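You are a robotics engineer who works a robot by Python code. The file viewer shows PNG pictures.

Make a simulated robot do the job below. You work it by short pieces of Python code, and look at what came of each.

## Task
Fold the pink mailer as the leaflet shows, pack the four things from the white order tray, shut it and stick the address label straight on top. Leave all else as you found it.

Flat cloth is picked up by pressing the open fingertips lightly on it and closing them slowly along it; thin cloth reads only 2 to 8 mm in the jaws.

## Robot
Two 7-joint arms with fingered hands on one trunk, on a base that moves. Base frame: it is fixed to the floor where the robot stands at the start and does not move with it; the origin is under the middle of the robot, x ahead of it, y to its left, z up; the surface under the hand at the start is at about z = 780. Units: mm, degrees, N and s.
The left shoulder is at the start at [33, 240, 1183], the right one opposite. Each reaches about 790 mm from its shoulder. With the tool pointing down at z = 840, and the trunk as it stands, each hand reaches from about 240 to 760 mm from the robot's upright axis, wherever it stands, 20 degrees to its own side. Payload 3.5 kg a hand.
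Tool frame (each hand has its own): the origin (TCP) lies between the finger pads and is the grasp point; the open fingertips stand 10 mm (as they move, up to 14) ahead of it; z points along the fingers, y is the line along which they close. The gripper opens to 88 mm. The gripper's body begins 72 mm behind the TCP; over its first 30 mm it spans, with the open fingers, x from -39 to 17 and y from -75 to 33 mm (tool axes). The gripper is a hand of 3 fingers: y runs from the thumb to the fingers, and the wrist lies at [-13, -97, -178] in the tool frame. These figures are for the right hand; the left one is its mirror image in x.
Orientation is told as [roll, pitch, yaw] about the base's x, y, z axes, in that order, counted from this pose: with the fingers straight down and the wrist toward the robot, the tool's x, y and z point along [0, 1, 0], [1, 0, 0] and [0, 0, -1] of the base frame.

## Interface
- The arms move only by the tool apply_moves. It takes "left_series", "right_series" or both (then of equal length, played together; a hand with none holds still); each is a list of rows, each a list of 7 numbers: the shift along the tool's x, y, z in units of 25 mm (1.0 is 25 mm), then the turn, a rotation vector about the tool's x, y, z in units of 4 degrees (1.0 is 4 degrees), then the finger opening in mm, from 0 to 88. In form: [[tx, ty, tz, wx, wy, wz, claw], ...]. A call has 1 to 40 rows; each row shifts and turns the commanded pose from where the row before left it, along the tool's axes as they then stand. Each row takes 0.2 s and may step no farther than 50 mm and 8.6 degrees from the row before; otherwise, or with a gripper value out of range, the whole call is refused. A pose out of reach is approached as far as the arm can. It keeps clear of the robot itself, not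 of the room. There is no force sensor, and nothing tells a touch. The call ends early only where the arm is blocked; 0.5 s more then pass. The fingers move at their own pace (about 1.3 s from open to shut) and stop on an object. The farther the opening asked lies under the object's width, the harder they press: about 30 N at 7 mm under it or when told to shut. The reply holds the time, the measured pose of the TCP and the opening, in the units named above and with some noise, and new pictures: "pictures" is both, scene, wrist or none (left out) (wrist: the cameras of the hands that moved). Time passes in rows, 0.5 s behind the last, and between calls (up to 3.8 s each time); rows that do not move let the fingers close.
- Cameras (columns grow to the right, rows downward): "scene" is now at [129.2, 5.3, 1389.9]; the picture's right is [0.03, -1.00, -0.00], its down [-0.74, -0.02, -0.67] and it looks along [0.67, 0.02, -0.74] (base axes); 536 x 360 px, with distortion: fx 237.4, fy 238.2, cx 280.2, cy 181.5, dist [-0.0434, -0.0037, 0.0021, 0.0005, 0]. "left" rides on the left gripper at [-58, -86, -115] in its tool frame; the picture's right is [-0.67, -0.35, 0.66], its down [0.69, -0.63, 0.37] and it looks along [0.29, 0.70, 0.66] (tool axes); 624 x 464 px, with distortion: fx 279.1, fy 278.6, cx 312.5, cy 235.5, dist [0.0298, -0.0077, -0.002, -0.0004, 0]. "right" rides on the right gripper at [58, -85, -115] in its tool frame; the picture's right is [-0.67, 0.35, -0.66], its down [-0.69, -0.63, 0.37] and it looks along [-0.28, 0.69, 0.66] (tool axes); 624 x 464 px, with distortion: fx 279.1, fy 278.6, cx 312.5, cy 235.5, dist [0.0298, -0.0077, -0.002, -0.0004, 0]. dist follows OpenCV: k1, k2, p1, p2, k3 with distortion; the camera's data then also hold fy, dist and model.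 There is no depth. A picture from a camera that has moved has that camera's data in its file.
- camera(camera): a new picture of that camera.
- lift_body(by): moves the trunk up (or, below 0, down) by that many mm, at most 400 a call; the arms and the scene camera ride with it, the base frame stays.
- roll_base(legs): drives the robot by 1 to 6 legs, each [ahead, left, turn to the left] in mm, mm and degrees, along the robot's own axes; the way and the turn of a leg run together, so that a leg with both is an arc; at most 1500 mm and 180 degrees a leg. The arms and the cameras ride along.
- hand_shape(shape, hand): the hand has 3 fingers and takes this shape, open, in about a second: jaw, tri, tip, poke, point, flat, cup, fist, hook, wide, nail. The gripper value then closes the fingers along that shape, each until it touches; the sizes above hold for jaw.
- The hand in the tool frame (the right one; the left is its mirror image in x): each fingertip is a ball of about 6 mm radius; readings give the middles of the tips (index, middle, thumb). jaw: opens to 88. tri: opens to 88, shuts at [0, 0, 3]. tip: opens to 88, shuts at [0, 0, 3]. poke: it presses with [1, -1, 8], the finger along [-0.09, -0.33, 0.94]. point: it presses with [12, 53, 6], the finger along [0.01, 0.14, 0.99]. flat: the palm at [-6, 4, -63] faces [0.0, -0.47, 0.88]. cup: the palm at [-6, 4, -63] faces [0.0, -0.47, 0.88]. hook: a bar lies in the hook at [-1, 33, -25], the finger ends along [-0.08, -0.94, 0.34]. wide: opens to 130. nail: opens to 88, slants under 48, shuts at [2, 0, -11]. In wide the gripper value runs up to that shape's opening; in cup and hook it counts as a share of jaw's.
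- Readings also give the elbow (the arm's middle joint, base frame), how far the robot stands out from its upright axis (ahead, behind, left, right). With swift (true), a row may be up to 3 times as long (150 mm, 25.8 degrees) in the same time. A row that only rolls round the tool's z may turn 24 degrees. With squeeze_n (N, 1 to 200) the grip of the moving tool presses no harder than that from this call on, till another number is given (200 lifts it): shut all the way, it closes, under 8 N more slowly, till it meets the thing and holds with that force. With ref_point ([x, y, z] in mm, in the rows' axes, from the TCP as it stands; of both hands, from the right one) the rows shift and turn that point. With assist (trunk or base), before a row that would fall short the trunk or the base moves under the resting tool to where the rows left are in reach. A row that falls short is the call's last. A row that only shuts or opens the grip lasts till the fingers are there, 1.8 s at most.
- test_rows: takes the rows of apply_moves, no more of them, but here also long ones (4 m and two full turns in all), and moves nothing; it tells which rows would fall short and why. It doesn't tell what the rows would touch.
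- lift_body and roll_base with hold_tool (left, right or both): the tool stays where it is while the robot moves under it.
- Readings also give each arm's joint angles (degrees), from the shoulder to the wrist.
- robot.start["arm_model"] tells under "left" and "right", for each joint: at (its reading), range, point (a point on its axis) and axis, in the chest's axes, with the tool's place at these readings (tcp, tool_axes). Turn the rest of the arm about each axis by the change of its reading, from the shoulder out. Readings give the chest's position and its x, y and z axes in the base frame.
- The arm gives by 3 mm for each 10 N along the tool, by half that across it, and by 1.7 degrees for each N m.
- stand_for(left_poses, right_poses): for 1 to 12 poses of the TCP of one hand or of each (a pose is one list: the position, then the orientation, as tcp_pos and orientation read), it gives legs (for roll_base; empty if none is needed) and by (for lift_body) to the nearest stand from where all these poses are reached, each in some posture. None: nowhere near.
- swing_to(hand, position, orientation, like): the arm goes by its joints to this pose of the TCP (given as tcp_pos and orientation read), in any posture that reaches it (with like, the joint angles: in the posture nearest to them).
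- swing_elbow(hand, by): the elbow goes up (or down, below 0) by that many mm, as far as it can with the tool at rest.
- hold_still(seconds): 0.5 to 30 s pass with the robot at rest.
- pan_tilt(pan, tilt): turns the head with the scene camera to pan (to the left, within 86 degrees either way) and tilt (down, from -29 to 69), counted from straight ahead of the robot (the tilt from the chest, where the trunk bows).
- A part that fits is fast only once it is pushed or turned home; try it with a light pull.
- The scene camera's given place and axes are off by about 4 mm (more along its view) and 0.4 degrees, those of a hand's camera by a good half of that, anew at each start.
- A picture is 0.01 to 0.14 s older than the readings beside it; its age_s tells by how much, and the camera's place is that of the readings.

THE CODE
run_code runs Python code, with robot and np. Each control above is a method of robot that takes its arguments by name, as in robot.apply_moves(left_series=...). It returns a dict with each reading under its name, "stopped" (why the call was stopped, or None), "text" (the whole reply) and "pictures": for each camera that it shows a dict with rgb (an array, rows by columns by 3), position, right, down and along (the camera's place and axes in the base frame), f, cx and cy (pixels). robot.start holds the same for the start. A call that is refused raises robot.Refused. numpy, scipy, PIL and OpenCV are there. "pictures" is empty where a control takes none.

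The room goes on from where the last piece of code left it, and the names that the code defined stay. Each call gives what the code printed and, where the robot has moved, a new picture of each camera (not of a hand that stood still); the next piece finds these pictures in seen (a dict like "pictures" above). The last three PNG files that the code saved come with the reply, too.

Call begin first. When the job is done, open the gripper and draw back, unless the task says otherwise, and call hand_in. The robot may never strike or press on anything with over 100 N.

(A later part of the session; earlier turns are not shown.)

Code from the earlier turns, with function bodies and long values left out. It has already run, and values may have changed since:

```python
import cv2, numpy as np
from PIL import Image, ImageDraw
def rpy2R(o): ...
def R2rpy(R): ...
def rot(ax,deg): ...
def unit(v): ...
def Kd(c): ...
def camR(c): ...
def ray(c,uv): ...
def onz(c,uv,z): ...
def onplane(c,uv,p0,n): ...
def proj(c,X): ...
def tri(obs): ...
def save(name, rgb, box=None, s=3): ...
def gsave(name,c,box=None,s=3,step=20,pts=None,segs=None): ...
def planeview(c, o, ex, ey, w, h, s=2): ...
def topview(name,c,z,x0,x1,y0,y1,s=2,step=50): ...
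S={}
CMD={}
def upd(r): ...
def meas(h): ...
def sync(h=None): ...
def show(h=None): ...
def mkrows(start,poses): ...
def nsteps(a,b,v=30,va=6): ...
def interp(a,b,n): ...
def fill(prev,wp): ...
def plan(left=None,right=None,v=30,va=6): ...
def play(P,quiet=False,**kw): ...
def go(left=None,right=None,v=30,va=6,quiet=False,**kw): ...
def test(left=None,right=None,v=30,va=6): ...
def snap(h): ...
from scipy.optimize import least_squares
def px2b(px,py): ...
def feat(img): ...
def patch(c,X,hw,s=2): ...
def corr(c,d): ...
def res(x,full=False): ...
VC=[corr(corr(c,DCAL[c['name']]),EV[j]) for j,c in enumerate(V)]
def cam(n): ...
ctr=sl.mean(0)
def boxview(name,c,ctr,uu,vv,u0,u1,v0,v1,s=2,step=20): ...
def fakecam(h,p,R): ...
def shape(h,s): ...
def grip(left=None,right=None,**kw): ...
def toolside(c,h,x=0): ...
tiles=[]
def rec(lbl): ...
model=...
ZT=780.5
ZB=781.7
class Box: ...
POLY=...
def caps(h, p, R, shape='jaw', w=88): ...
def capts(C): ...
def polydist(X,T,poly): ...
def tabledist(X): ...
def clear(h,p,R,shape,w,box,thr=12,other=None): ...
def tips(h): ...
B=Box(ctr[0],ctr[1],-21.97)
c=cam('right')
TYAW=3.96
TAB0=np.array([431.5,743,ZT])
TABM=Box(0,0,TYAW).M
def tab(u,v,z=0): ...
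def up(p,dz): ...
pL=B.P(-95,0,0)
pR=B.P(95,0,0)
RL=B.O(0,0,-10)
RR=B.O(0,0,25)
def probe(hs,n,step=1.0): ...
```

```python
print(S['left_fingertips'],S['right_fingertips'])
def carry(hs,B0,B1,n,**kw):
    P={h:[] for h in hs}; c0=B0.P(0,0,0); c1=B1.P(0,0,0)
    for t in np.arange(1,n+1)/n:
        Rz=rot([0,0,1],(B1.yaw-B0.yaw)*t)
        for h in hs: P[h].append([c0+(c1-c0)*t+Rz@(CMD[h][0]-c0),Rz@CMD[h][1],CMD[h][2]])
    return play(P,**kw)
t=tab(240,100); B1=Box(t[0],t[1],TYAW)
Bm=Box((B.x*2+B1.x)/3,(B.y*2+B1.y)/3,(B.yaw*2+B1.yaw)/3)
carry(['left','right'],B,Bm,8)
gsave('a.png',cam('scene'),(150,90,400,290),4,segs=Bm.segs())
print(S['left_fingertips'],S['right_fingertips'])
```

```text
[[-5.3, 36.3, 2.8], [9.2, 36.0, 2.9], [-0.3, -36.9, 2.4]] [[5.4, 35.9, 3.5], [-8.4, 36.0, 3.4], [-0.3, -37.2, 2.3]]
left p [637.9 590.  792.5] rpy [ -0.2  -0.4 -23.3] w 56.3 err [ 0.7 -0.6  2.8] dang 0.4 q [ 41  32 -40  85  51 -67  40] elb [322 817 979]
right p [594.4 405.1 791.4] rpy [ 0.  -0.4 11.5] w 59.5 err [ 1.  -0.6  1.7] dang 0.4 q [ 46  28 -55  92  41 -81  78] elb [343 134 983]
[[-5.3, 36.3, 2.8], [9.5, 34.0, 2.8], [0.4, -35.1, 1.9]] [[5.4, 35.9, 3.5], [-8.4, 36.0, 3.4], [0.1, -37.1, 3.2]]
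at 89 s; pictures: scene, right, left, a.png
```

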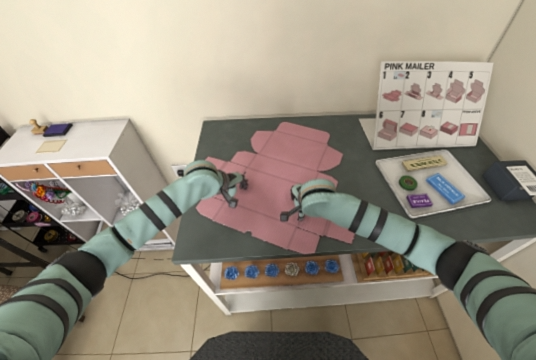

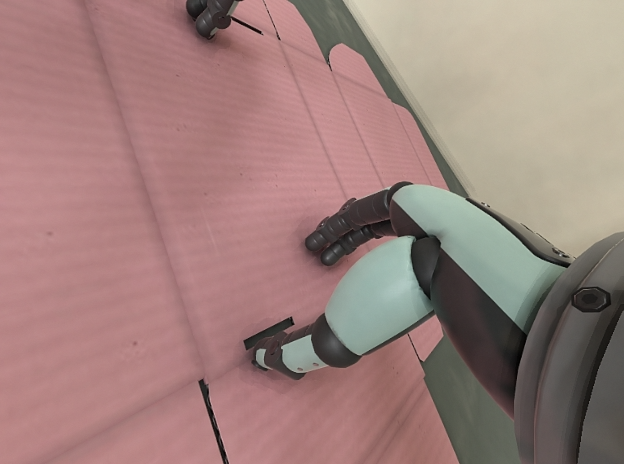

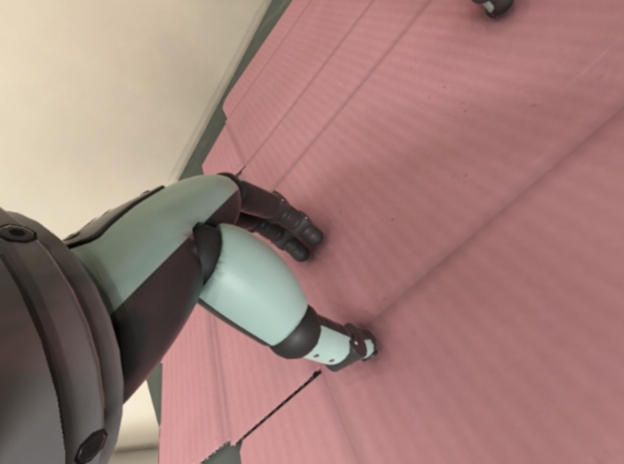

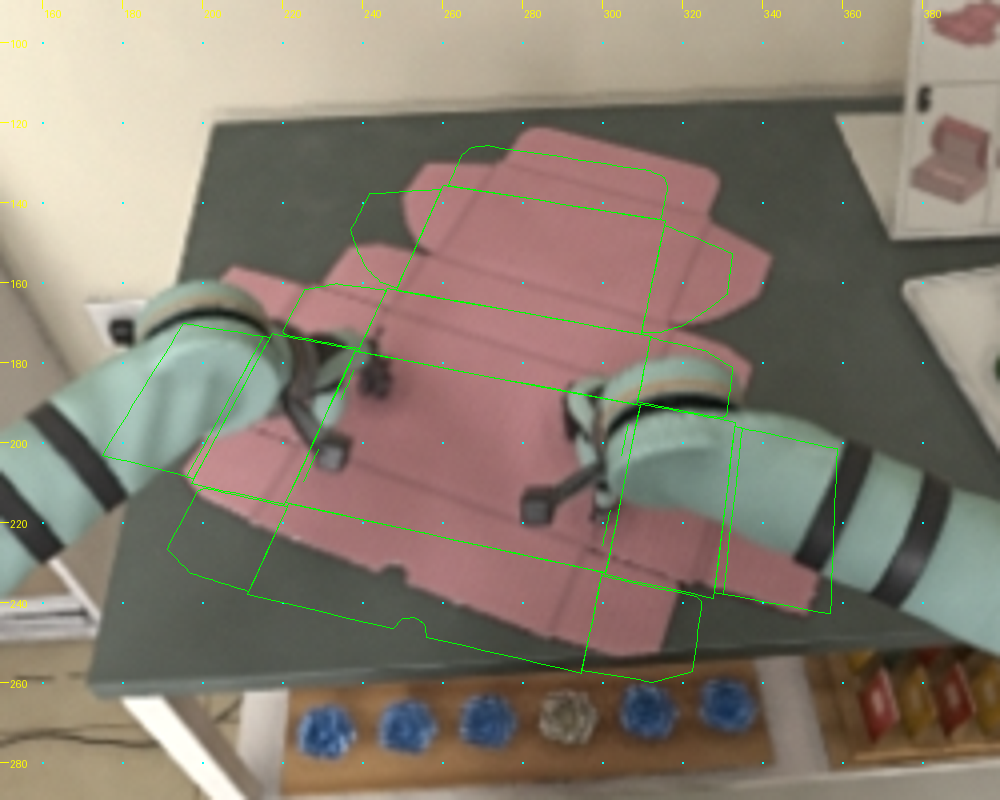

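```python
go(left=[(up(CMD['left'][0],50),)],right=[(up(CMD['right'][0],50),)],quiet=True)
shape('left','wide'); shape('right','wide'); CMD['left'][2]=130; CMD['right'][2]=130
pL=B.P(-95,10,0); pR=B.P(95,10,0); RL=B.O(0,0,-5); RR=B.O(0,0,15)
go(left=[(up(pL,20),RL)],right=[(up(pR,20),RR)],v=20)
print(S['left_fingertips'],S['right_fingertips'])
go(left=[(up(pL,0),RL)],right=[(up(pR,0),RR)],quiet=True)
probe(['left','right'],6,1.5)
print(S['left_fingertips'],S['right_fingertips'])
```

```text
left p [694.6 575.2 801.7] rpy [  0.1  -0.1 -26.8] w 129.6 err [ 0.8 -1.1  0. ] dang 0.2 q [ 51  26 -41  67  58 -61  27] elb [ 362  777 1004]
right p [621.3 399.9 801.4] rpy [ 0.   0.2 -7.1] w 129.9 err [-1.5 -0.2 -0.3] dang 0.2 q [ 48  22 -52  85  40 -94  96] elb [353 165 981]
[[-5.1, 70.2, -12.5], [9.0, 71.2, -10.5], [-0.8, -71.4, -13.0]] [[4.9, 69.3, -12.1], [-9.0, 70.9, -10.9], [0.9, -71.4, -12.2]]
left cmd 780.2 meas 779.7 tipz [792.3 790.3 792.6] | right cmd 780.2 meas 779.8 tipz [791.6 790.5 792.2]
left cmd 778.7 meas 777.6 tipz [790.2 788.2 790.5] | right cmd 778.7 meas 778.6 tipz [790.5 789.3 791. ]
left cmd 777.2 meas 776.1 tipz [788.8 788.5 788.8] | right cmd 777.2 meas 776.9 tipz [788.7 787.6 789.3]
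left cmd 775.7 meas 775.8 tipz [788.7 788.3 788.4] | right cmd 775.7 meas 776.4 tipz [788.6 788.4 789.8]
left cmd 774.2 meas 775.8 tipz [789.1 787.8 787.9] | right cmd 774.2 meas 776.1 tipz [788.8 788.8 790.1]
left cmd 772.7 meas 775.4 tipz [788.6 788.4 787.6] | right cmd 772.7 meas 776.4 tipz [789.2 789.  788.9]
[[-5.1, 70.2, -12.5], [9.0, 71.4, -12.2], [-0.8, -71.4, -13.0]] [[4.9, 69.3, -12.1], [-8.8, 72.7, -11.8], [1.6, -70.6, -13.2]]
at 98 s; pictures: scene, right, left
```

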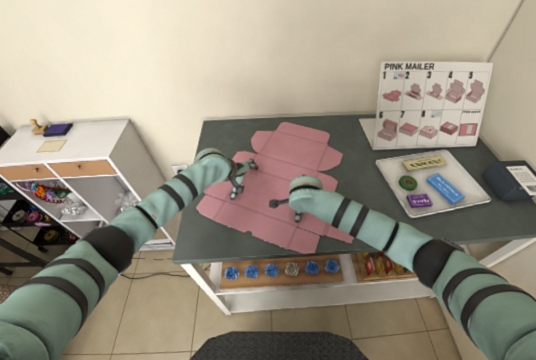

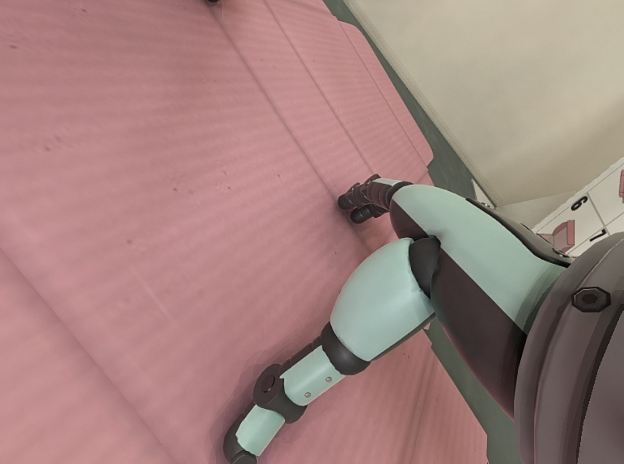

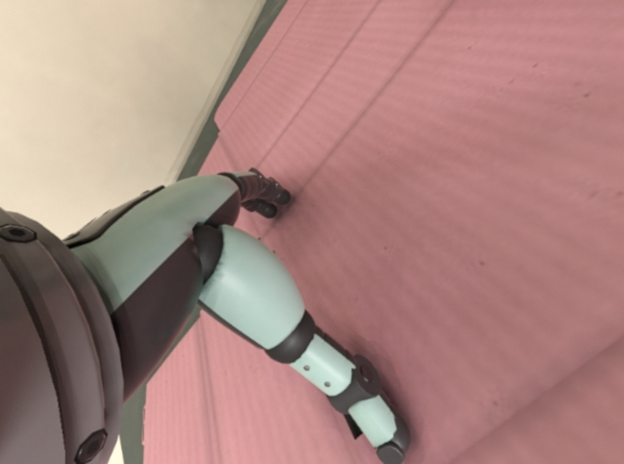

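```python
carry(['left','right'],B,Bm,8)
gsave('a.png',cam('scene'),(150,90,400,290),4,segs=Bm.segs())
print(S['left_fingertips'],S['right_fingertips'])
```

```text
left p [646.4 588.  775.8] rpy [  0.2  -0.9 -18.4] w 129.5 err [-0.5 -0.3  3.1] dang 0.9 q [ 40  28 -39  80  45 -66  44] elb [323 799 971]
right p [604.2 402.9 775.9] rpy [-0.2 -0.5  1.5] w 129.8 err [ 1.1 -0.5  3.2] dang 0.6 q [ 46  24 -56  87  37 -85  89] elb [344 152 978]
[[-5.1, 70.2, -12.5], [8.7, 71.2, -12.1], [-1.8, -70.6, -12.5]] [[4.4, 70.6, -11.6], [-9.1, 70.7, -12.0], [0.0, -70.6, -12.8]]
at 100 s; pictures: scene, right, left, a.png
```

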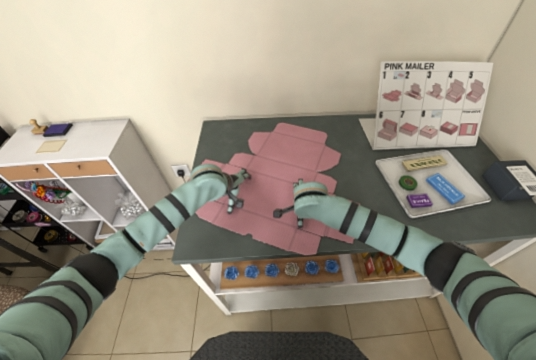

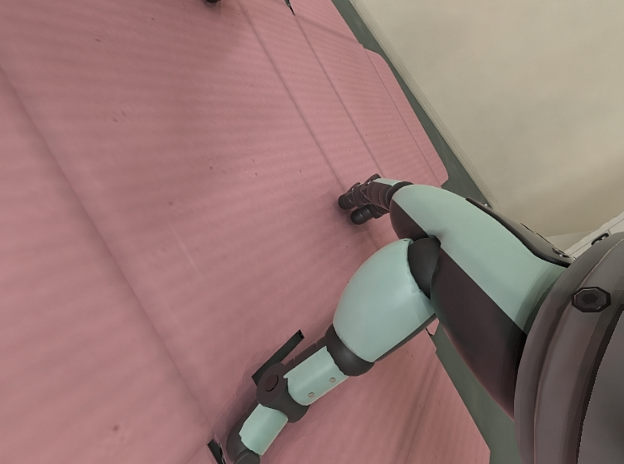

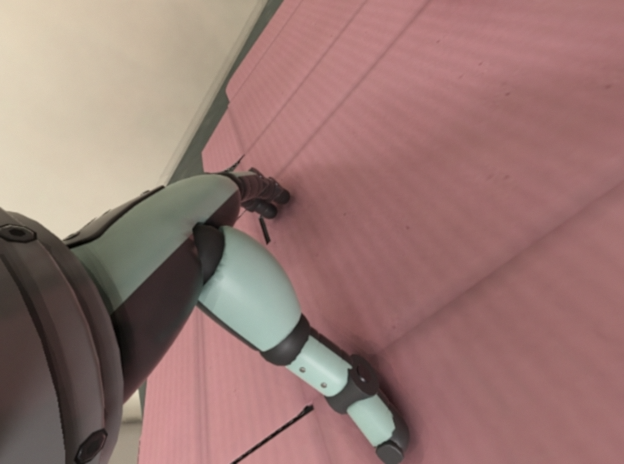

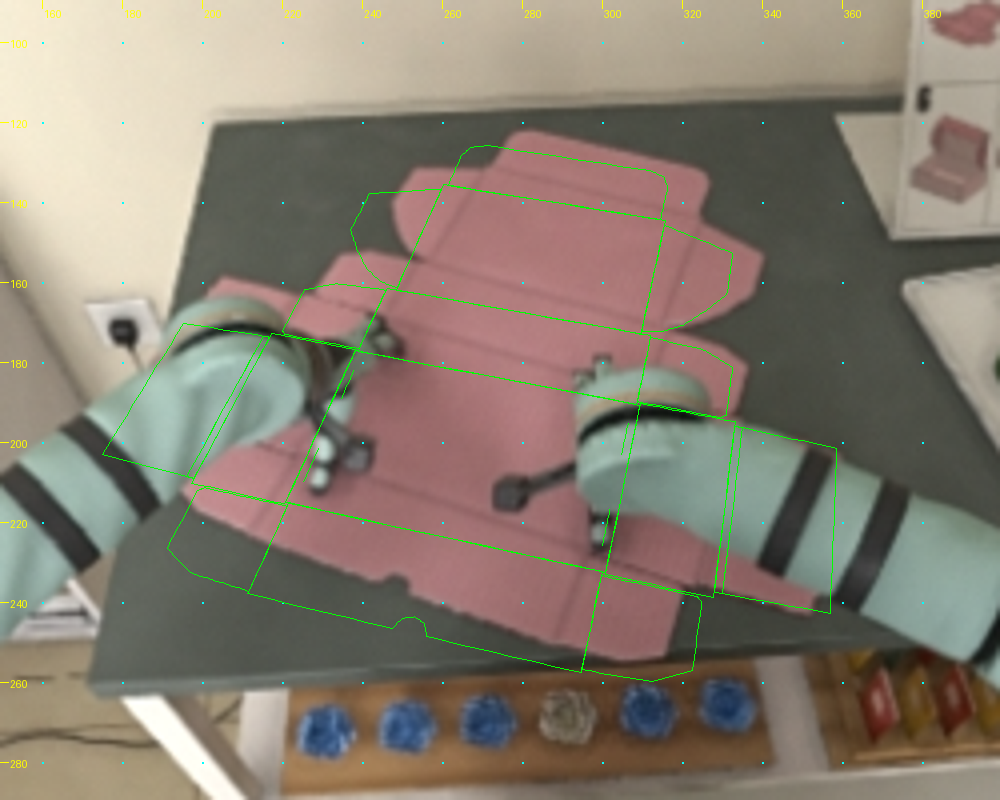

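```python
go(left=[(up(CMD['left'][0],120),)],right=[(up(CMD['right'][0],120),)],quiet=True)
shape('left','poke'); shape('right','poke'); CMD['left'][2]=0; CMD['right'][2]=0
go(left=[([640,680,950],[0,0,-25])],right=[([560,290,950],[0,0,25])])
fitsrc=r'''
def inpoly(q,poly):
    A=np.array(poly,float); Bq=np.roll(A,-1,0); D=Bq-A
    cr=((A[:,1]>q[:,None,1])!=(Bq[:,1]>q[:,None,1]))&(q[:,None,0]<A[:,0]+(q[:,None,1]-A[:,1])*D[:,0]/np.where(D[:,1]==0,1e-9,D[:,1]))
    return cr.sum(1)%2==1
def visible(box,c,X,eps=2.5):
    o=np.array(c['position']); vis=np.ones(len(X),bool); L=np.linalg.norm(X-o,axis=1)
    for n,T in box.T().items():
        q=(X-T[:3,3])@T[:3,:3]; oo=(o-T[:3,3])@T[:3,:3]; den=oo[2]-q[:,2]; t=oo[2]/np.where(abs(den)<1e-9,1e-9,den)
        hit=oo+(q-oo)*t[:,None]; vis&=~((t>0)&(t<1)&(abs(q[:,2])>eps)&inpoly(hit[:,:2],POLY[n]))
    return vis
def samples(step=6):
    out=[]
    for n,p in POLY.items():
        p=np.array(p,float)
        for i in range(len(p)):
            a,b=p[i],p[(i+1)%len(p)]; k=int(np.linalg.norm(b-a)/step)
            for t in (np.arange(k)+.5)/max(k,1): out.append((n,a+(b-a)*t,unit(b-a)))
    return out
SAMP=samples(); SN=np.array([s[0] for s in SAMP]); SP=np.array([np.r_[s[1],0,1] for s in SAMP]); SD=np.array([np.r_[s[2],0,0] for s in SAMP])
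def spts(box,dw=0.0):
    X=np.zeros((len(SAMP),3)); D=X.copy(); Q=SP.copy(); Q[:,2]=dw
    for n,T in box.T().items():
        m=SN==n; X[m]=(Q[m]@T.T)[:,:3]; D[m]=(SD[m]@T.T)[:,:3]
    return X,D
def setp(box,free,x):
    b=box.copy()
    for k,v in zip(free,x):
        if k in('x','y','yaw','z'): setattr(b,k,float(v))
        else: b.a[k]=float(v)
    return b
def getp(box,free): return np.array([getattr(box,k) if k in('x','y','yaw','z') else box.a[k] for k in free],float)
def pinkness(c):
    f=np.asarray(c['rgb']).astype(np.float32); return (f[...,0]-f[...,1])/(f.sum(-1)+60)*10, np.log(f.sum(-1)+30)
def edgefit(box,cams,free=('x','y','yaw'),rad=(10,6,4,3),lum=0.0,only=None,verbose=True):
    from scipy.ndimage import map_coordinates
    G=[[cv2.GaussianBlur(g,(0,0),0.8) for g in pinkness(c)] for c in cams]
    for R_ in rad:
        X,D=spts(box,0.5); O=[]
        for c,(g,l) in zip(cams,G):
            q=proj(c,X); t=proj(c,X+D)-q; t/=np.linalg.norm(t,axis=1,keepdims=True)+1e-9; nn=np.c_[-t[:,1],t[:,0]]
            H,W=g.shape; ok=visible(box,c,X)&(q[:,0]>3)&(q[:,0]<W-4)&(q[:,1]>3)&(q[:,1]<H-4)
            if only is not None: ok&=np.isin(SN,only)
            s=np.arange(-R_-.5,R_+.6,0.25); pts=q[:,None]+nn[:,None]*s[None,:,None]
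            pr=map_coordinates(g,[pts[...,1],pts[...,0]],order=1,mode='nearest'); pl=map_coordinates(l,[pts[...,1],pts[...,0]],order=1,mode='nearest')
            dg=abs(pr[:,4:]-pr[:,:-4])+lum*abs(pl[:,4:]-pl[:,:-4]); ss=s[2:-2]; i=dg.argmax(1); mx=dg.max(1)
            ok&=(mx>0.1)&(i>0)&(i<len(ss)-1)&(pr.max(1)>0.7)
            O.append((c,ok,(q+nn*ss[i][:,None])[ok],nn[ok]))
        x0=getp(box,free)
        def rs(x):
            X,_=spts(setp(box,free,x),0.5)
            return np.concatenate([((proj(c,X[ok])-q)*nn).sum(1) for c,ok,q,nn in O]+[(x-x0)*0.05])
        so=least_squares(rs,x0,loss='cauchy',f_scale=max(0.6,R_/4)); box=setp(box,free,so.x)
    r=rs(so.x)
    if verbose: print('fit',dict(zip(free,np.round(so.x,1).tolist())),'n',len(r),'inl',int((abs(r)<1).sum()))
    return box
def ptfit(box,obs,free):
    x0=getp(box,free)
    def rs(x):
        b=setp(box,free,x); return np.concatenate([proj(c,b.pt(*p))[0]-np.array(q) for c,p,q in obs]+[(x-x0)*0.01])
    so=least_squares(rs,x0); print('ptfit',dict(zip(free,np.round(so.x,1).tolist())),np.round(rs(so.x)[:2*len(obs)],1)); return setp(box,free,so.x)
def over(name,c,box,crop=None,s=2,step=20):
    gsave(name,c,crop,s,step); im=Image.open(name); d=ImageDraw.Draw(im); crop=crop or (0,0)
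    X,D=spts(box); v=visible(box,c,X); a=proj(c,X[v]-D[v]*1.3); b=proj(c,X[v]+D[v]*1.3)
    for p,q in zip(a,b):
        if p.min()>-5000 and q.min()>-5000: d.line([tuple((p+.5-crop[:2])*s),tuple((q+.5-crop[:2])*s)],fill=(0,255,0))
    im.save(name)
def cams3(): return [cam('scene'),cam('left'),cam('right')]
def tabpos(b): return np.round(((b.P(0,0,0)-TAB0)@TABM)[:2],1), round(b.yaw-TYAW,1)
'''
open('fit.py','w').write(fitsrc); exec(fitsrc)
C=cams3(); B=edgefit(B,C[:1]); B=edgefit(B,C); print(tabpos(B))
over('a.png',C[1],B); over('b.png',C[2],B)
```

```text
left p [639.3 678.7 948.8] rpy [ -0.3   0.  -25.1] w 0.0 err [-0.7 -1.3 -1.2] dang 0.3 q [ 44  47 -25  99  79 -88  39] elb [ 324  884 1039]
right p [563.3 291.  949.1] rpy [ 0.1  0.2 25. ] w 0.0 err [ 3.3  1.  -0.9] dang 0.2 q [ 43  53 -34 119  76 -91  61] elb [ 314   17 1053]
fit {'x': 640.6, 'y': 493.2, 'yaw': -20.3} n 331 inl 201
fit {'x': 642.4, 'y': 495.4, 'yaw': -20.2} n 835 inl 425
(array([261.5, 193.3]), -24.2)
at 106 s; pictures: scene, right, left, a.png, b.png
```

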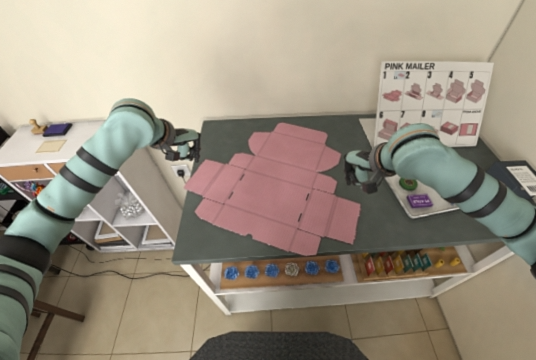

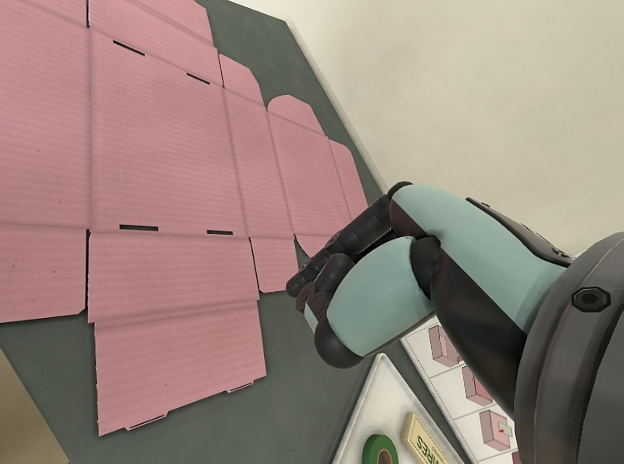

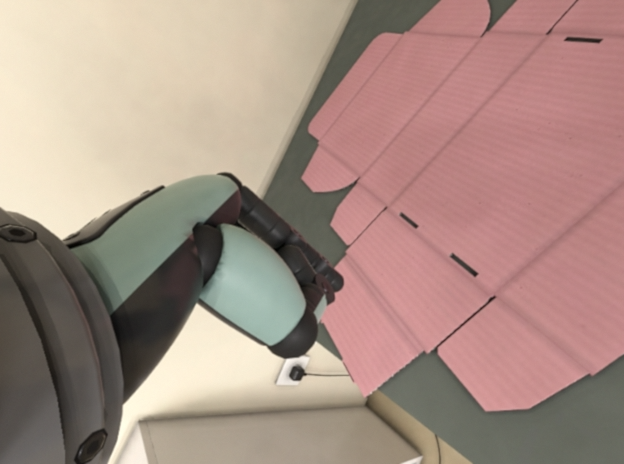

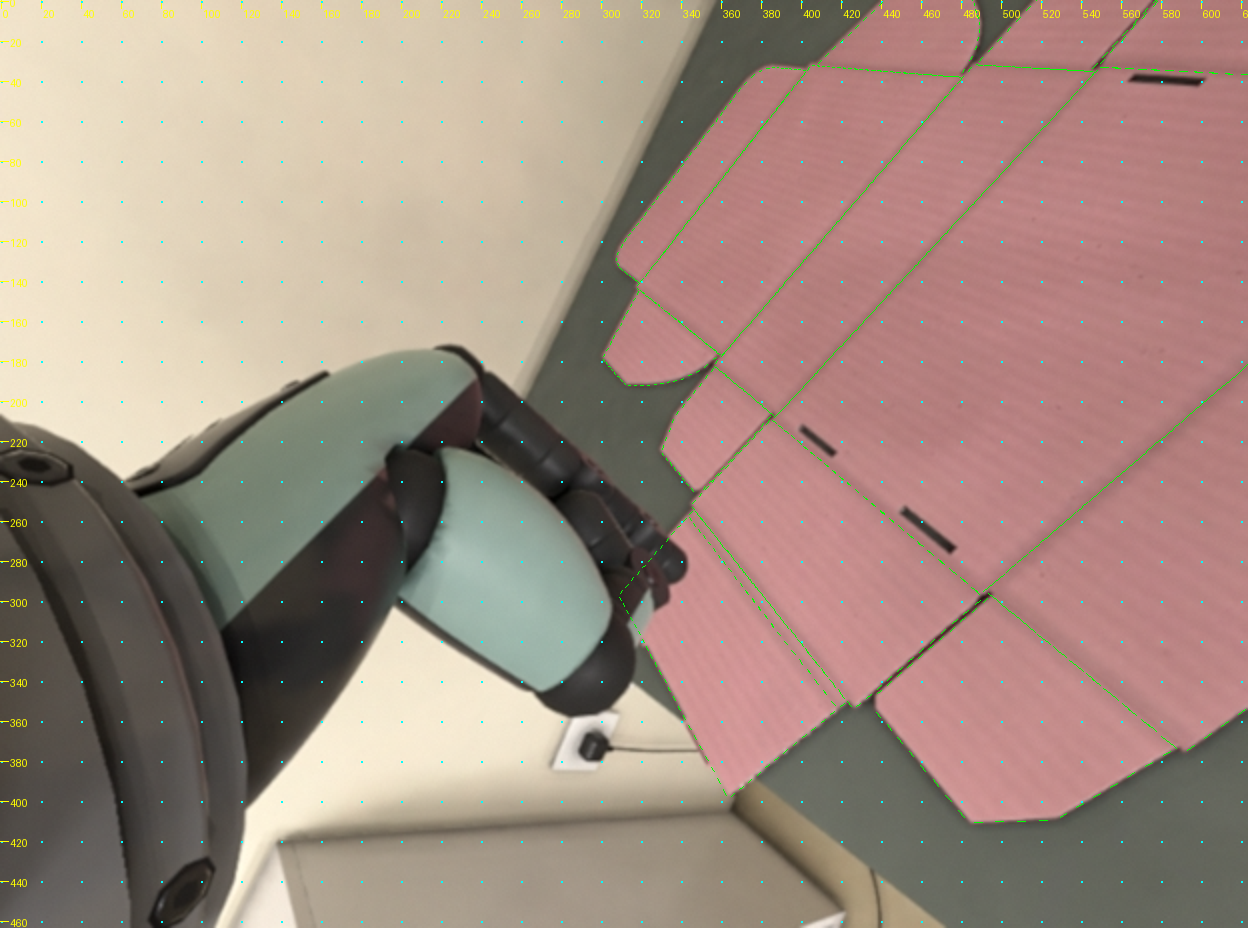

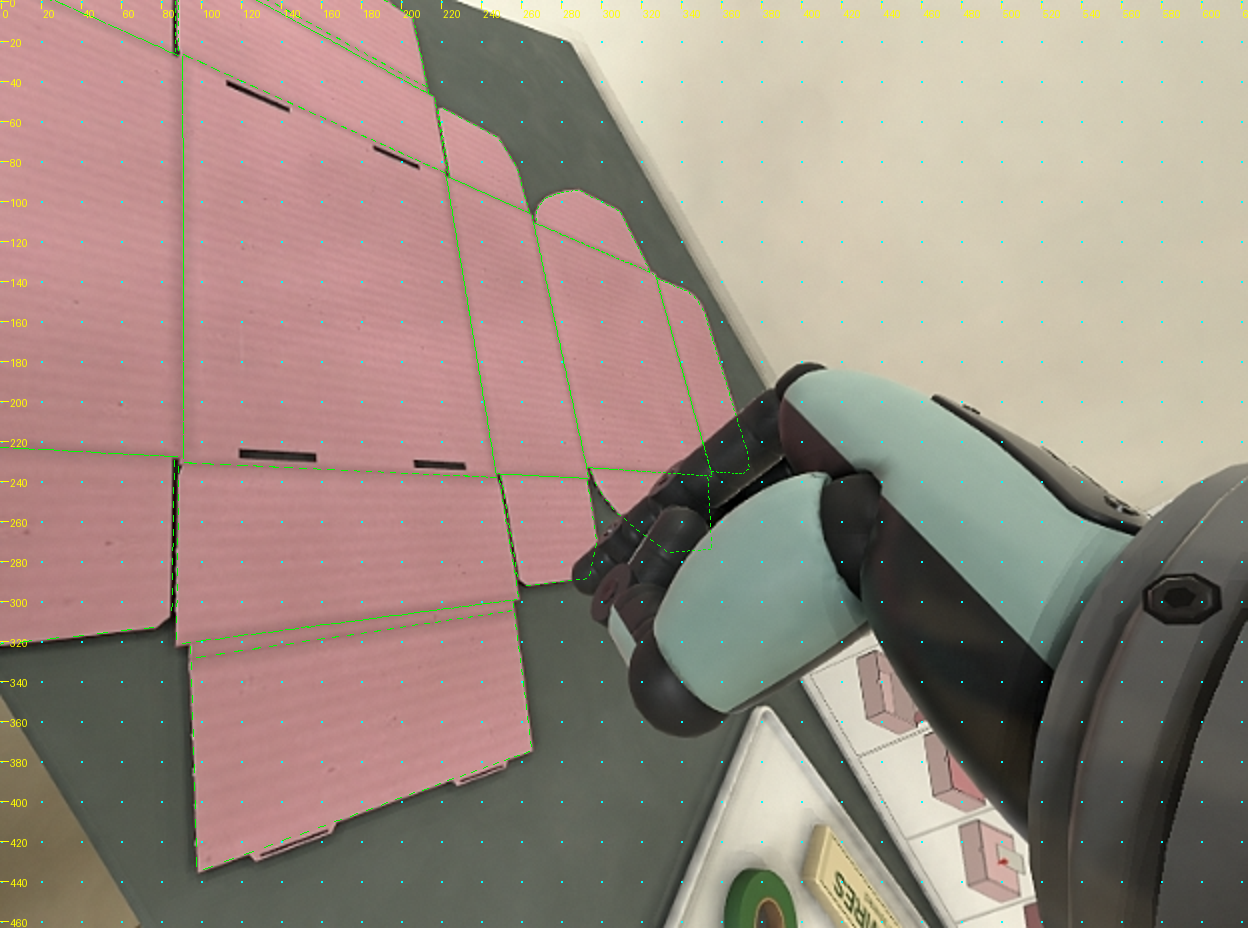

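```python
TIP={'poke':np.array([1.4,1.2,2.6]),'point':np.array([11,53.8,0.1]),'flat':np.array([1,85,-18.]),'tcp':np.zeros(3)}
def at(h,X,R,off,w=None):
    o=np.array(TIP[off] if isinstance(off,str) else off,float)*([1,1,1] if h=='right' else [-1,1,1])
    return (np.array(X,float)-R@o,R,w)
RL=rpy2R([0,-10,-15]); X=B.P(-218,88,0); X[2]=ZT+6
test(left=[at('left',up(X,60),RL,'poke'),at('left',X,RL,'poke')])
go(left=[at('left',up(X,60),RL,'poke'),at('left',up(X,12),RL,'poke')],v=20); sync('left')
go(left=[at('left',up(X,4),RL,'poke')],quiet=True)
probe(['left'],5,1.0)
```

```text
left hand would fall short: row 9 (row 9: the arm is stretched; short by 7.0 mm and 0.0 degrees; the last pose is in reach with the trunk moved by -100.0 mm; with assist the robot looks for a place from which the rows are in reach)
left fingertips at the last pose, as now bent (base frame): [[799.0, 669.0, 787.0], [792.0, 681.0, 828.0], [789.0, 668.0, 823.0]]
left p [801.8 672.1 798. ] rpy [  0.1  -9.8 -15. ] w 0.0 err [ 2.6  0.8 -2.9] dang 0.2 q [ 65  18 -25  18  66 -33 -14] elb [ 411  716 1060]
left cmd 791.9 meas 794.0 tipz [791.8 833.3 827.7]
left cmd 790.9 meas 791.8 tipz [789.6 831.2 825.5]
left cmd 789.9 meas 790.9 tipz [788.7 830.3 824.6]
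left cmd 788.9 meas 790.4 tipz [788.2 829.7 824.2]
left cmd 787.9 meas 790.0 tipz [787.8 829.4 823.7]
at 113 s; pictures: scene, left
```

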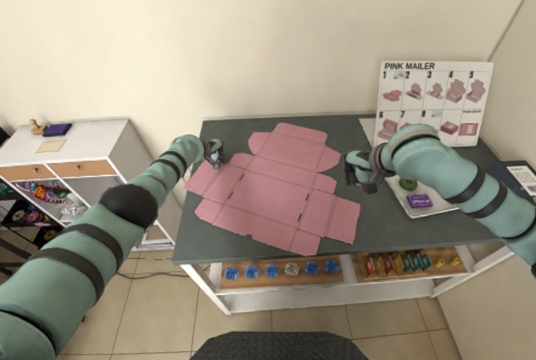

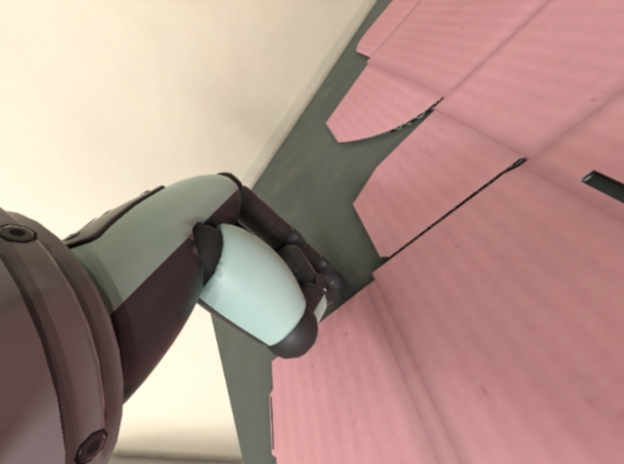

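```python
p0=CMD['left'][0].copy(); d=unit([-185,55,0])
go(left=[(p0+d*55+[0,0,0.5],)],v=6)
print(tips('left')[0])
C=cams3(); Bg=Box(B.x-14,B.y+12,B.yaw+5); Bg=edgefit(Bg,C[:1],rad=(15,10,6,3)); B=edgefit(Bg,C); print(tabpos(B), B.inv(tips('left')[0]))
over('a.png',C[2],B)
```

```text
left p [745.3 686.2 790.8] rpy [ -0.2 -10.5 -14.8] w 0.0 err [-1.1 -0.8  2.4] dang 0.6 q [ 46  29 -29  58  51 -44  17] elb [346 801 996]
[744.7 684.4 788.6]
fit {'x': 634.3, 'y': 492.1, 'yaw': -18.3} n 326 inl 197
fit {'x': 636.3, 'y': 491.9, 'yaw': -18.1} n 676 inl 433
(array([264.6, 186.9]), -22.1) [-216.7   43.2    6.9]
at 115 s; pictures: scene, left, a.png
```

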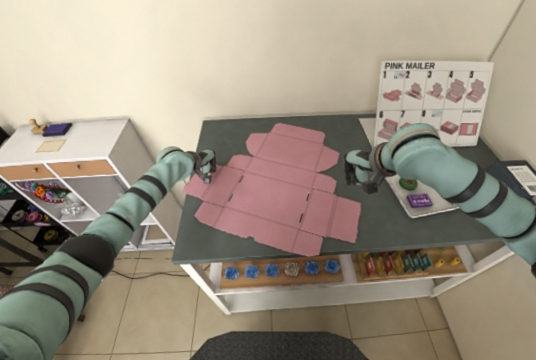

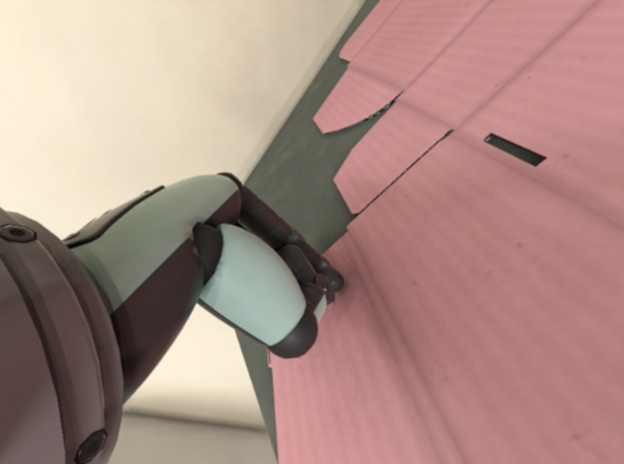

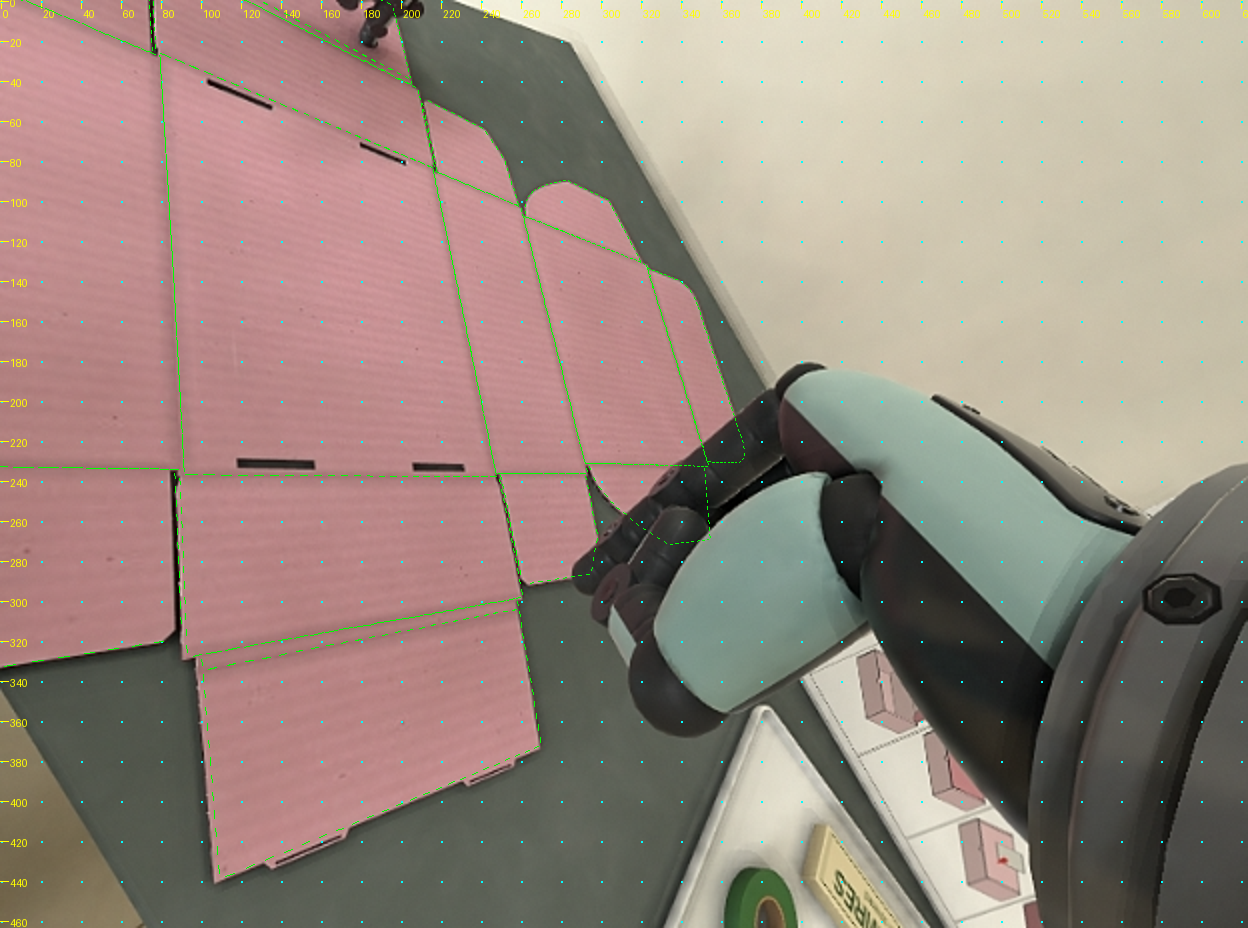

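```python
go(left=[(up(CMD['left'][0],90),)],quiet=True)
shape('left','jaw'); CMD['left'][2]=88
r=upd(robot.lift_body(by=-90)); sync(); show(); print(S['chest position'],S['chest axes'],S['stands out'])
TIP['thumb88']=np.array([0,-50,1.2])
RL=rpy2R([0,-8,-15]); X=B.P(-222,88,0); X[2]=ZT+7.5
test(left=[at('left',up(X,60),RL,'thumb88'),at('left',X,RL,'thumb88')])
```

```text
left p [744.  684.4 797.4] rpy [ -0.3  -9.5 -14.9] w 82.9 err [0. 0. 0.] dang 0.0 q [ 48  38 -22  84  56 -69  34] elb [362 842 903]
right p [559.2 290.6 861.5] rpy [-0.1  0.2 25. ] w 0.0 err [0. 0. 0.] dang 0.0 q [ 54  66 -43 128  76 -84  70] elb [ 343  -16 1011]
[116.8, 457.6, 1088.6] [[0.9766, 0.0044, -0.215], [-0.0044, 1.0, 0.0005], [0.215, 0.0004, 0.9766]] [728.0, 260.0, 459.0, 544.0]
every row is in reach
left fingertips at the last pose, as now bent (base frame): [[882.0, 646.0, 796.0], [886.0, 660.0, 794.0], [787.0, 677.0, 782.0]]
at 119 s; pictures: scene, right, left
```

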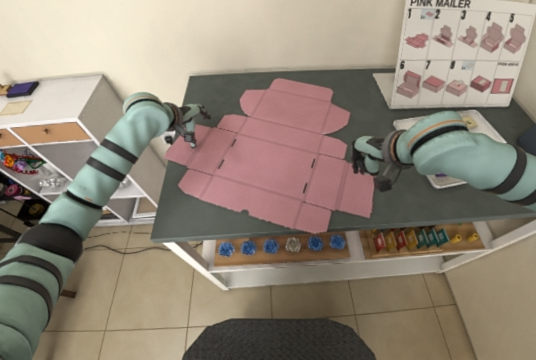

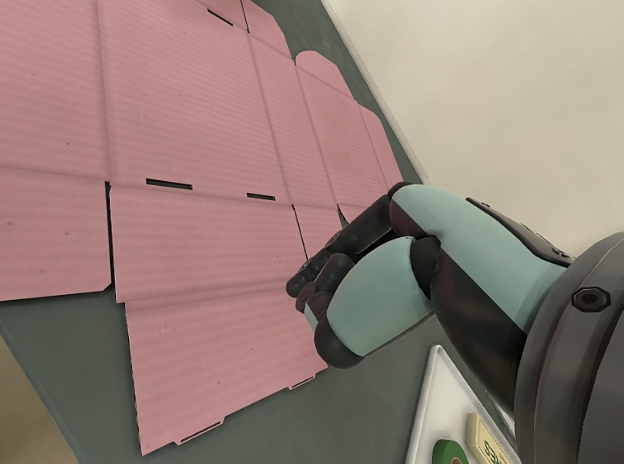

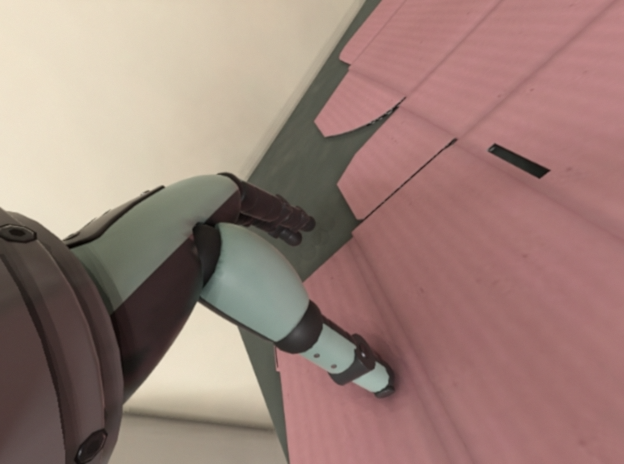

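```python
go(left=[(up(CMD['left'][0],70),)],right=[(up(CMD['right'][0],60),)]); sync()
C=cams3(); B=edgefit(B,C)
X=B.P(-222,86,0); X[2]=ZT+7.5
go(left=[at('left',up(X,50),RL,'thumb88'),at('left',up(X,12),RL,'thumb88')],v=20); sync('left')
go(left=[at('left',up(X,4),RL,'thumb88')],quiet=True)
probe(['left'],6,1.0)
```

```text
left p [741.7 684.9 860. ] rpy [ -0.3 -10.3 -14.9] w 85.5 err [-2.3  0.5 -7.4] dang 0.8 q [ 52  42 -20  90  62 -78  39] elb [375 854 930]
right p [560.9 289.8 921.8] rpy [-0.1  0.3 25. ] w 0.0 err [ 1.7 -0.8  0.3] dang 0.1 q [ 63  70 -41 130  88 -89  73] elb [ 355  -18 1050]
fit {'x': 635.6, 'y': 492.1, 'yaw': -18.3} n 703 inl 505
left p [836.8 663.9 809.9] rpy [  0.   -8.2 -15.1] w 82.8 err [2.1 0.8 1.8] dang 0.2 q [ 69  29 -24  49  58 -60  17] elb [440 766 967]
left cmd 799.1 meas 797.3 tipz [802.  799.5 790.2]
left cmd 798.1 meas 797.3 tipz [802.  799.5 790.2]
left cmd 797.1 meas 796.4 tipz [801.1 798.6 789.3]
left cmd 796.1 meas 795.3 tipz [800.  797.5 788.2]
left cmd 795.1 meas 794.7 tipz [799.4 796.9 787.6]
left cmd 794.1 meas 794.7 tipz [799.4 796.9 787.6]
at 127 s; pictures: scene, right, left
```

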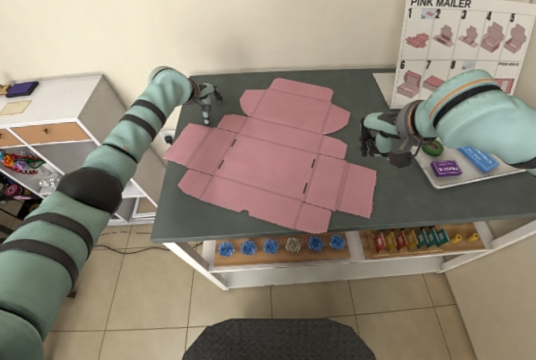

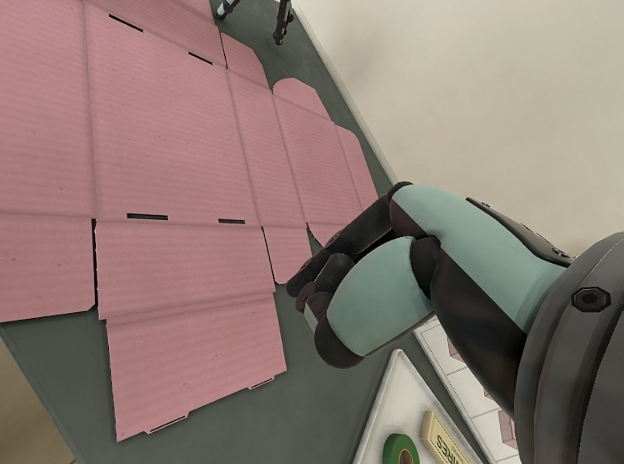

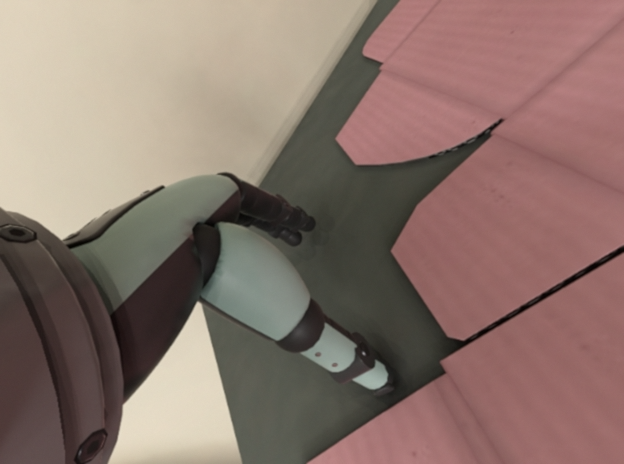

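```python
p0=CMD['left'][0].copy(); d=unit([-185,45,0])
go(left=[(p0+[0,0,-1],),(p0+d*50+[0,0,-1],)],v=5)
print(tips('left')[2])
C=cams3(); Bg=Box(B.x-14,B.y,B.yaw+5); Bg=edgefit(Bg,C[:1],rad=(15,10,6,3)); B=edgefit(Bg,C); print(tabpos(B), B.inv(tips('left')[2]))
```

```text
left p [784.4 675.  793. ] rpy [  0.   -7.6 -15.1] w 87.7 err [-1.7  0.1 -0.1] dang 0.4 q [ 57  34 -23  70  57 -67  28] elb [398 812 924]
[736.4 687.8 785.9]
fit {'x': 613.0, 'y': 487.2, 'yaw': -11.3} n 331 inl 211
fit {'x': 614.5, 'y': 487.2, 'yaw': -11.4} n 686 inl 437
(array([267.8, 164.9]), -15.3) [-220.7   80.     4.2]
at 130 s; pictures: scene, left
```

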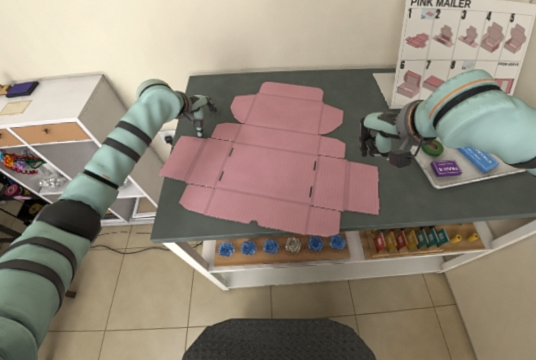

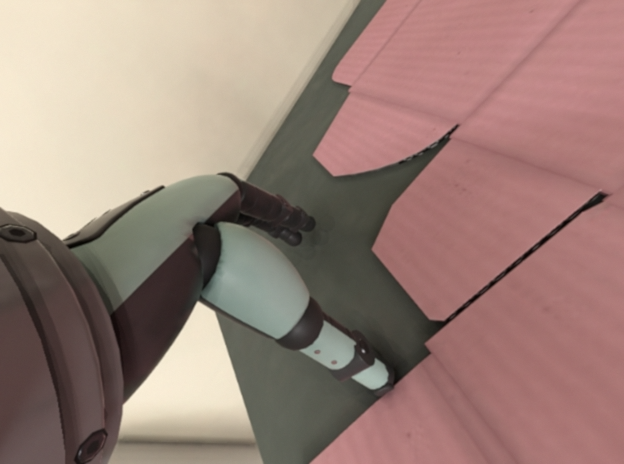

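```python
p0=CMD['left'][0].copy()
go(left=[(p0+[-45,9,0],rpy2R([0,-8,-8])),(p0+[-92,12,0],rpy2R([0,-8,-3]))],v=6)
print(tips('left')[2])
C=cams3(); Bg=Box(B.x-46,B.y,B.yaw+15); Bg=edgefit(Bg,C[:1],rad=(15,10,6,3)); B=edgefit(Bg,C); print(tabpos(B), B.inv(tips('left')[2]))
```

```text
left p [690.9 686.8 793. ] rpy [ 0.4 -7.9 -3. ] w 87.0 err [-3.2 -0.1 -0.1] dang 0.4 q [ 41  38 -21 100  47 -84  57] elb [334 846 881]
[643.6 689.7 784.4]
fit {'x': 574.2, 'y': 468.8, 'yaw': 2.7} n 325 inl 233
fit {'x': 573.7, 'y': 469.6, 'yaw': 2.8} n 689 inl 485
(array([282.5, 123. ]), -1.2) [-216.4   80.4    2.7]
at 133 s; pictures: scene, left
```

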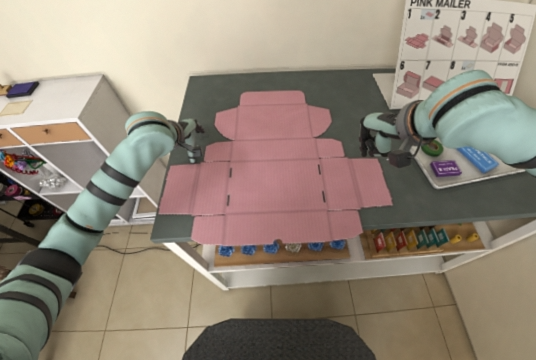

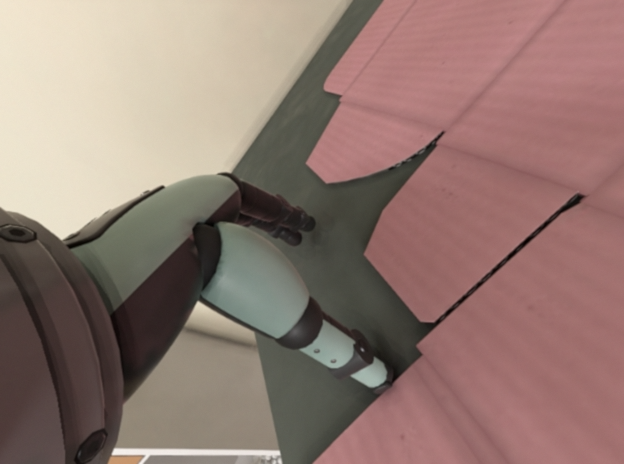

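```python
p0=CMD['left'][0].copy()
go(left=[(p0+[6,0,3],),(p0+[6,0,130],)],quiet=True)
r=upd(robot.lift_body(by=50)); r=upd(robot.roll_base(legs=[[-80,0,0]])); sync(); print(S['robot x, y, heading'],S['chest position'])
shape('right','flat'); CMD['right'][2]=88; print(S['right_fingertips'])
SH={'left':'jaw','right':'flat'}
go(left=[(B.P(-110,20,130),B.O(0,0,-55),60)],right=[(B.P(130,-150,130),B.O(0,-20,30))]); sync()
C=cams3(); B=edgefit(B,C); print(tabpos(B))
TIP['flat']=np.array([-8,90,-16.])
holdL=(B.P(-55,25,0.8+7.5+3.5),B.O(0,0,-60),60)
def arcF(angs,u=60,d=62,yaw=30):
    W=[]
    for a in angs:
        dd=np.interp(a,[0,60,200],[d,d-7,d-7])
        X=B.copy(F=a).pt('F',u,-75.5-dd,-7.5); pit=np.interp(a,[0,30,90,150],[-35,-25,-10,15])
        W.append(at('right',X,B.O(0,pit,yaw),'flat'))
    return W
for a in (-12,0,20,45,70,90,110,130,150):
    p,R,_=arcF([a])[0]; print(a,clear('right',p,R,'flat',88,B.copy(F=max(a,0)),other=('left',holdL[0],holdL[1],'jaw',60)),clear('left',holdL[0],holdL[1],'jaw',60,B.copy(F=max(a,0))))
pre=arcF([-14])[0]
test(left=[holdL],right=[(pre[0]+B.M@[0,-50,60],pre[1]),(pre[0]+B.M@[0,-50,0],pre[1]),pre]+arcF(range(0,140,20)))
```

```text
[-5.9, 458.2, 0.4] [17.1, 457.9, 1139.9]
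[[9.0, 77.9, -16.9], [-10.5, 84.0, -11.1], [37.7, 44.4, -38.0]]
left p [587.7 579.8 912.5] rpy [ -0.1   0.1 -52. ] w 61.3 err [-0.7 -0.7  0.8] dang 0.3 q [ 58  36 -29  86  90 -90  14] elb [ 310  818 1002]
right p [428.6 333.1 912.5] rpy [ -0.2 -19.8  32.6] w 0.0 err [-1.6  0.6  0.8] dang 0.4 q [ 41  67 -48 141  40 -65  74] elb [ 207  -29 1040]
fit {'x': 573.9, 'y': 468.6, 'yaw': 2.6} n 924 inl 487
(array([283.6, 123.1]), -1.3)
-12 {'F': ('mid', 11.1), 'table': ('mid', 6.9)} {'base': ('index', 1.8), 'table': ('index', 3.8)}
0 {'F': ('mid', -1.6), 'table': ('mid', 9.8)} {'base': ('index', 1.8), 'table': ('index', 3.8)}
20 {'F': ('mid', 0.7)} {'base': ('index', 1.8), 'table': ('index', 3.8)}
45 {'F': ('mid', 0.7)} {'base': ('index', 1.8), 'table': ('index', 3.8)}
70 {'F': ('mid', 0.7)} {'base': ('index', 1.8), 'table': ('index', 3.8)}
90 {'F': ('mid', 0.7)} {'base': ('index', 1.8), 'table': ('index', 3.8)}
110 {'F': ('mid', 0.7)} {'base': ('index', 1.8), 'table': ('index', 3.8)}
130 {'F': ('mid', 0.7)} {'base': ('index', 1.8), 'table': ('index', 3.8)}
150 {'F': ('mid', 0.7)} {'base': ('index', 1.8), 'F': ('thumb', 8.0), 'table': ('index', 3.8)}
every row is in reach
left fingertips at the last pose, as now bent (base frame): [[612.0, 491.0, 789.0], [623.0, 499.0, 790.0], [577.0, 555.0, 790.0]]
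right fingertips at the last pose, as now bent (base frame): [[503.0, 415.0, 835.0], [522.0, 405.0, 834.0], [464.0, 419.0, 858.0]]
at 142 s; pictures: scene, right, left
```

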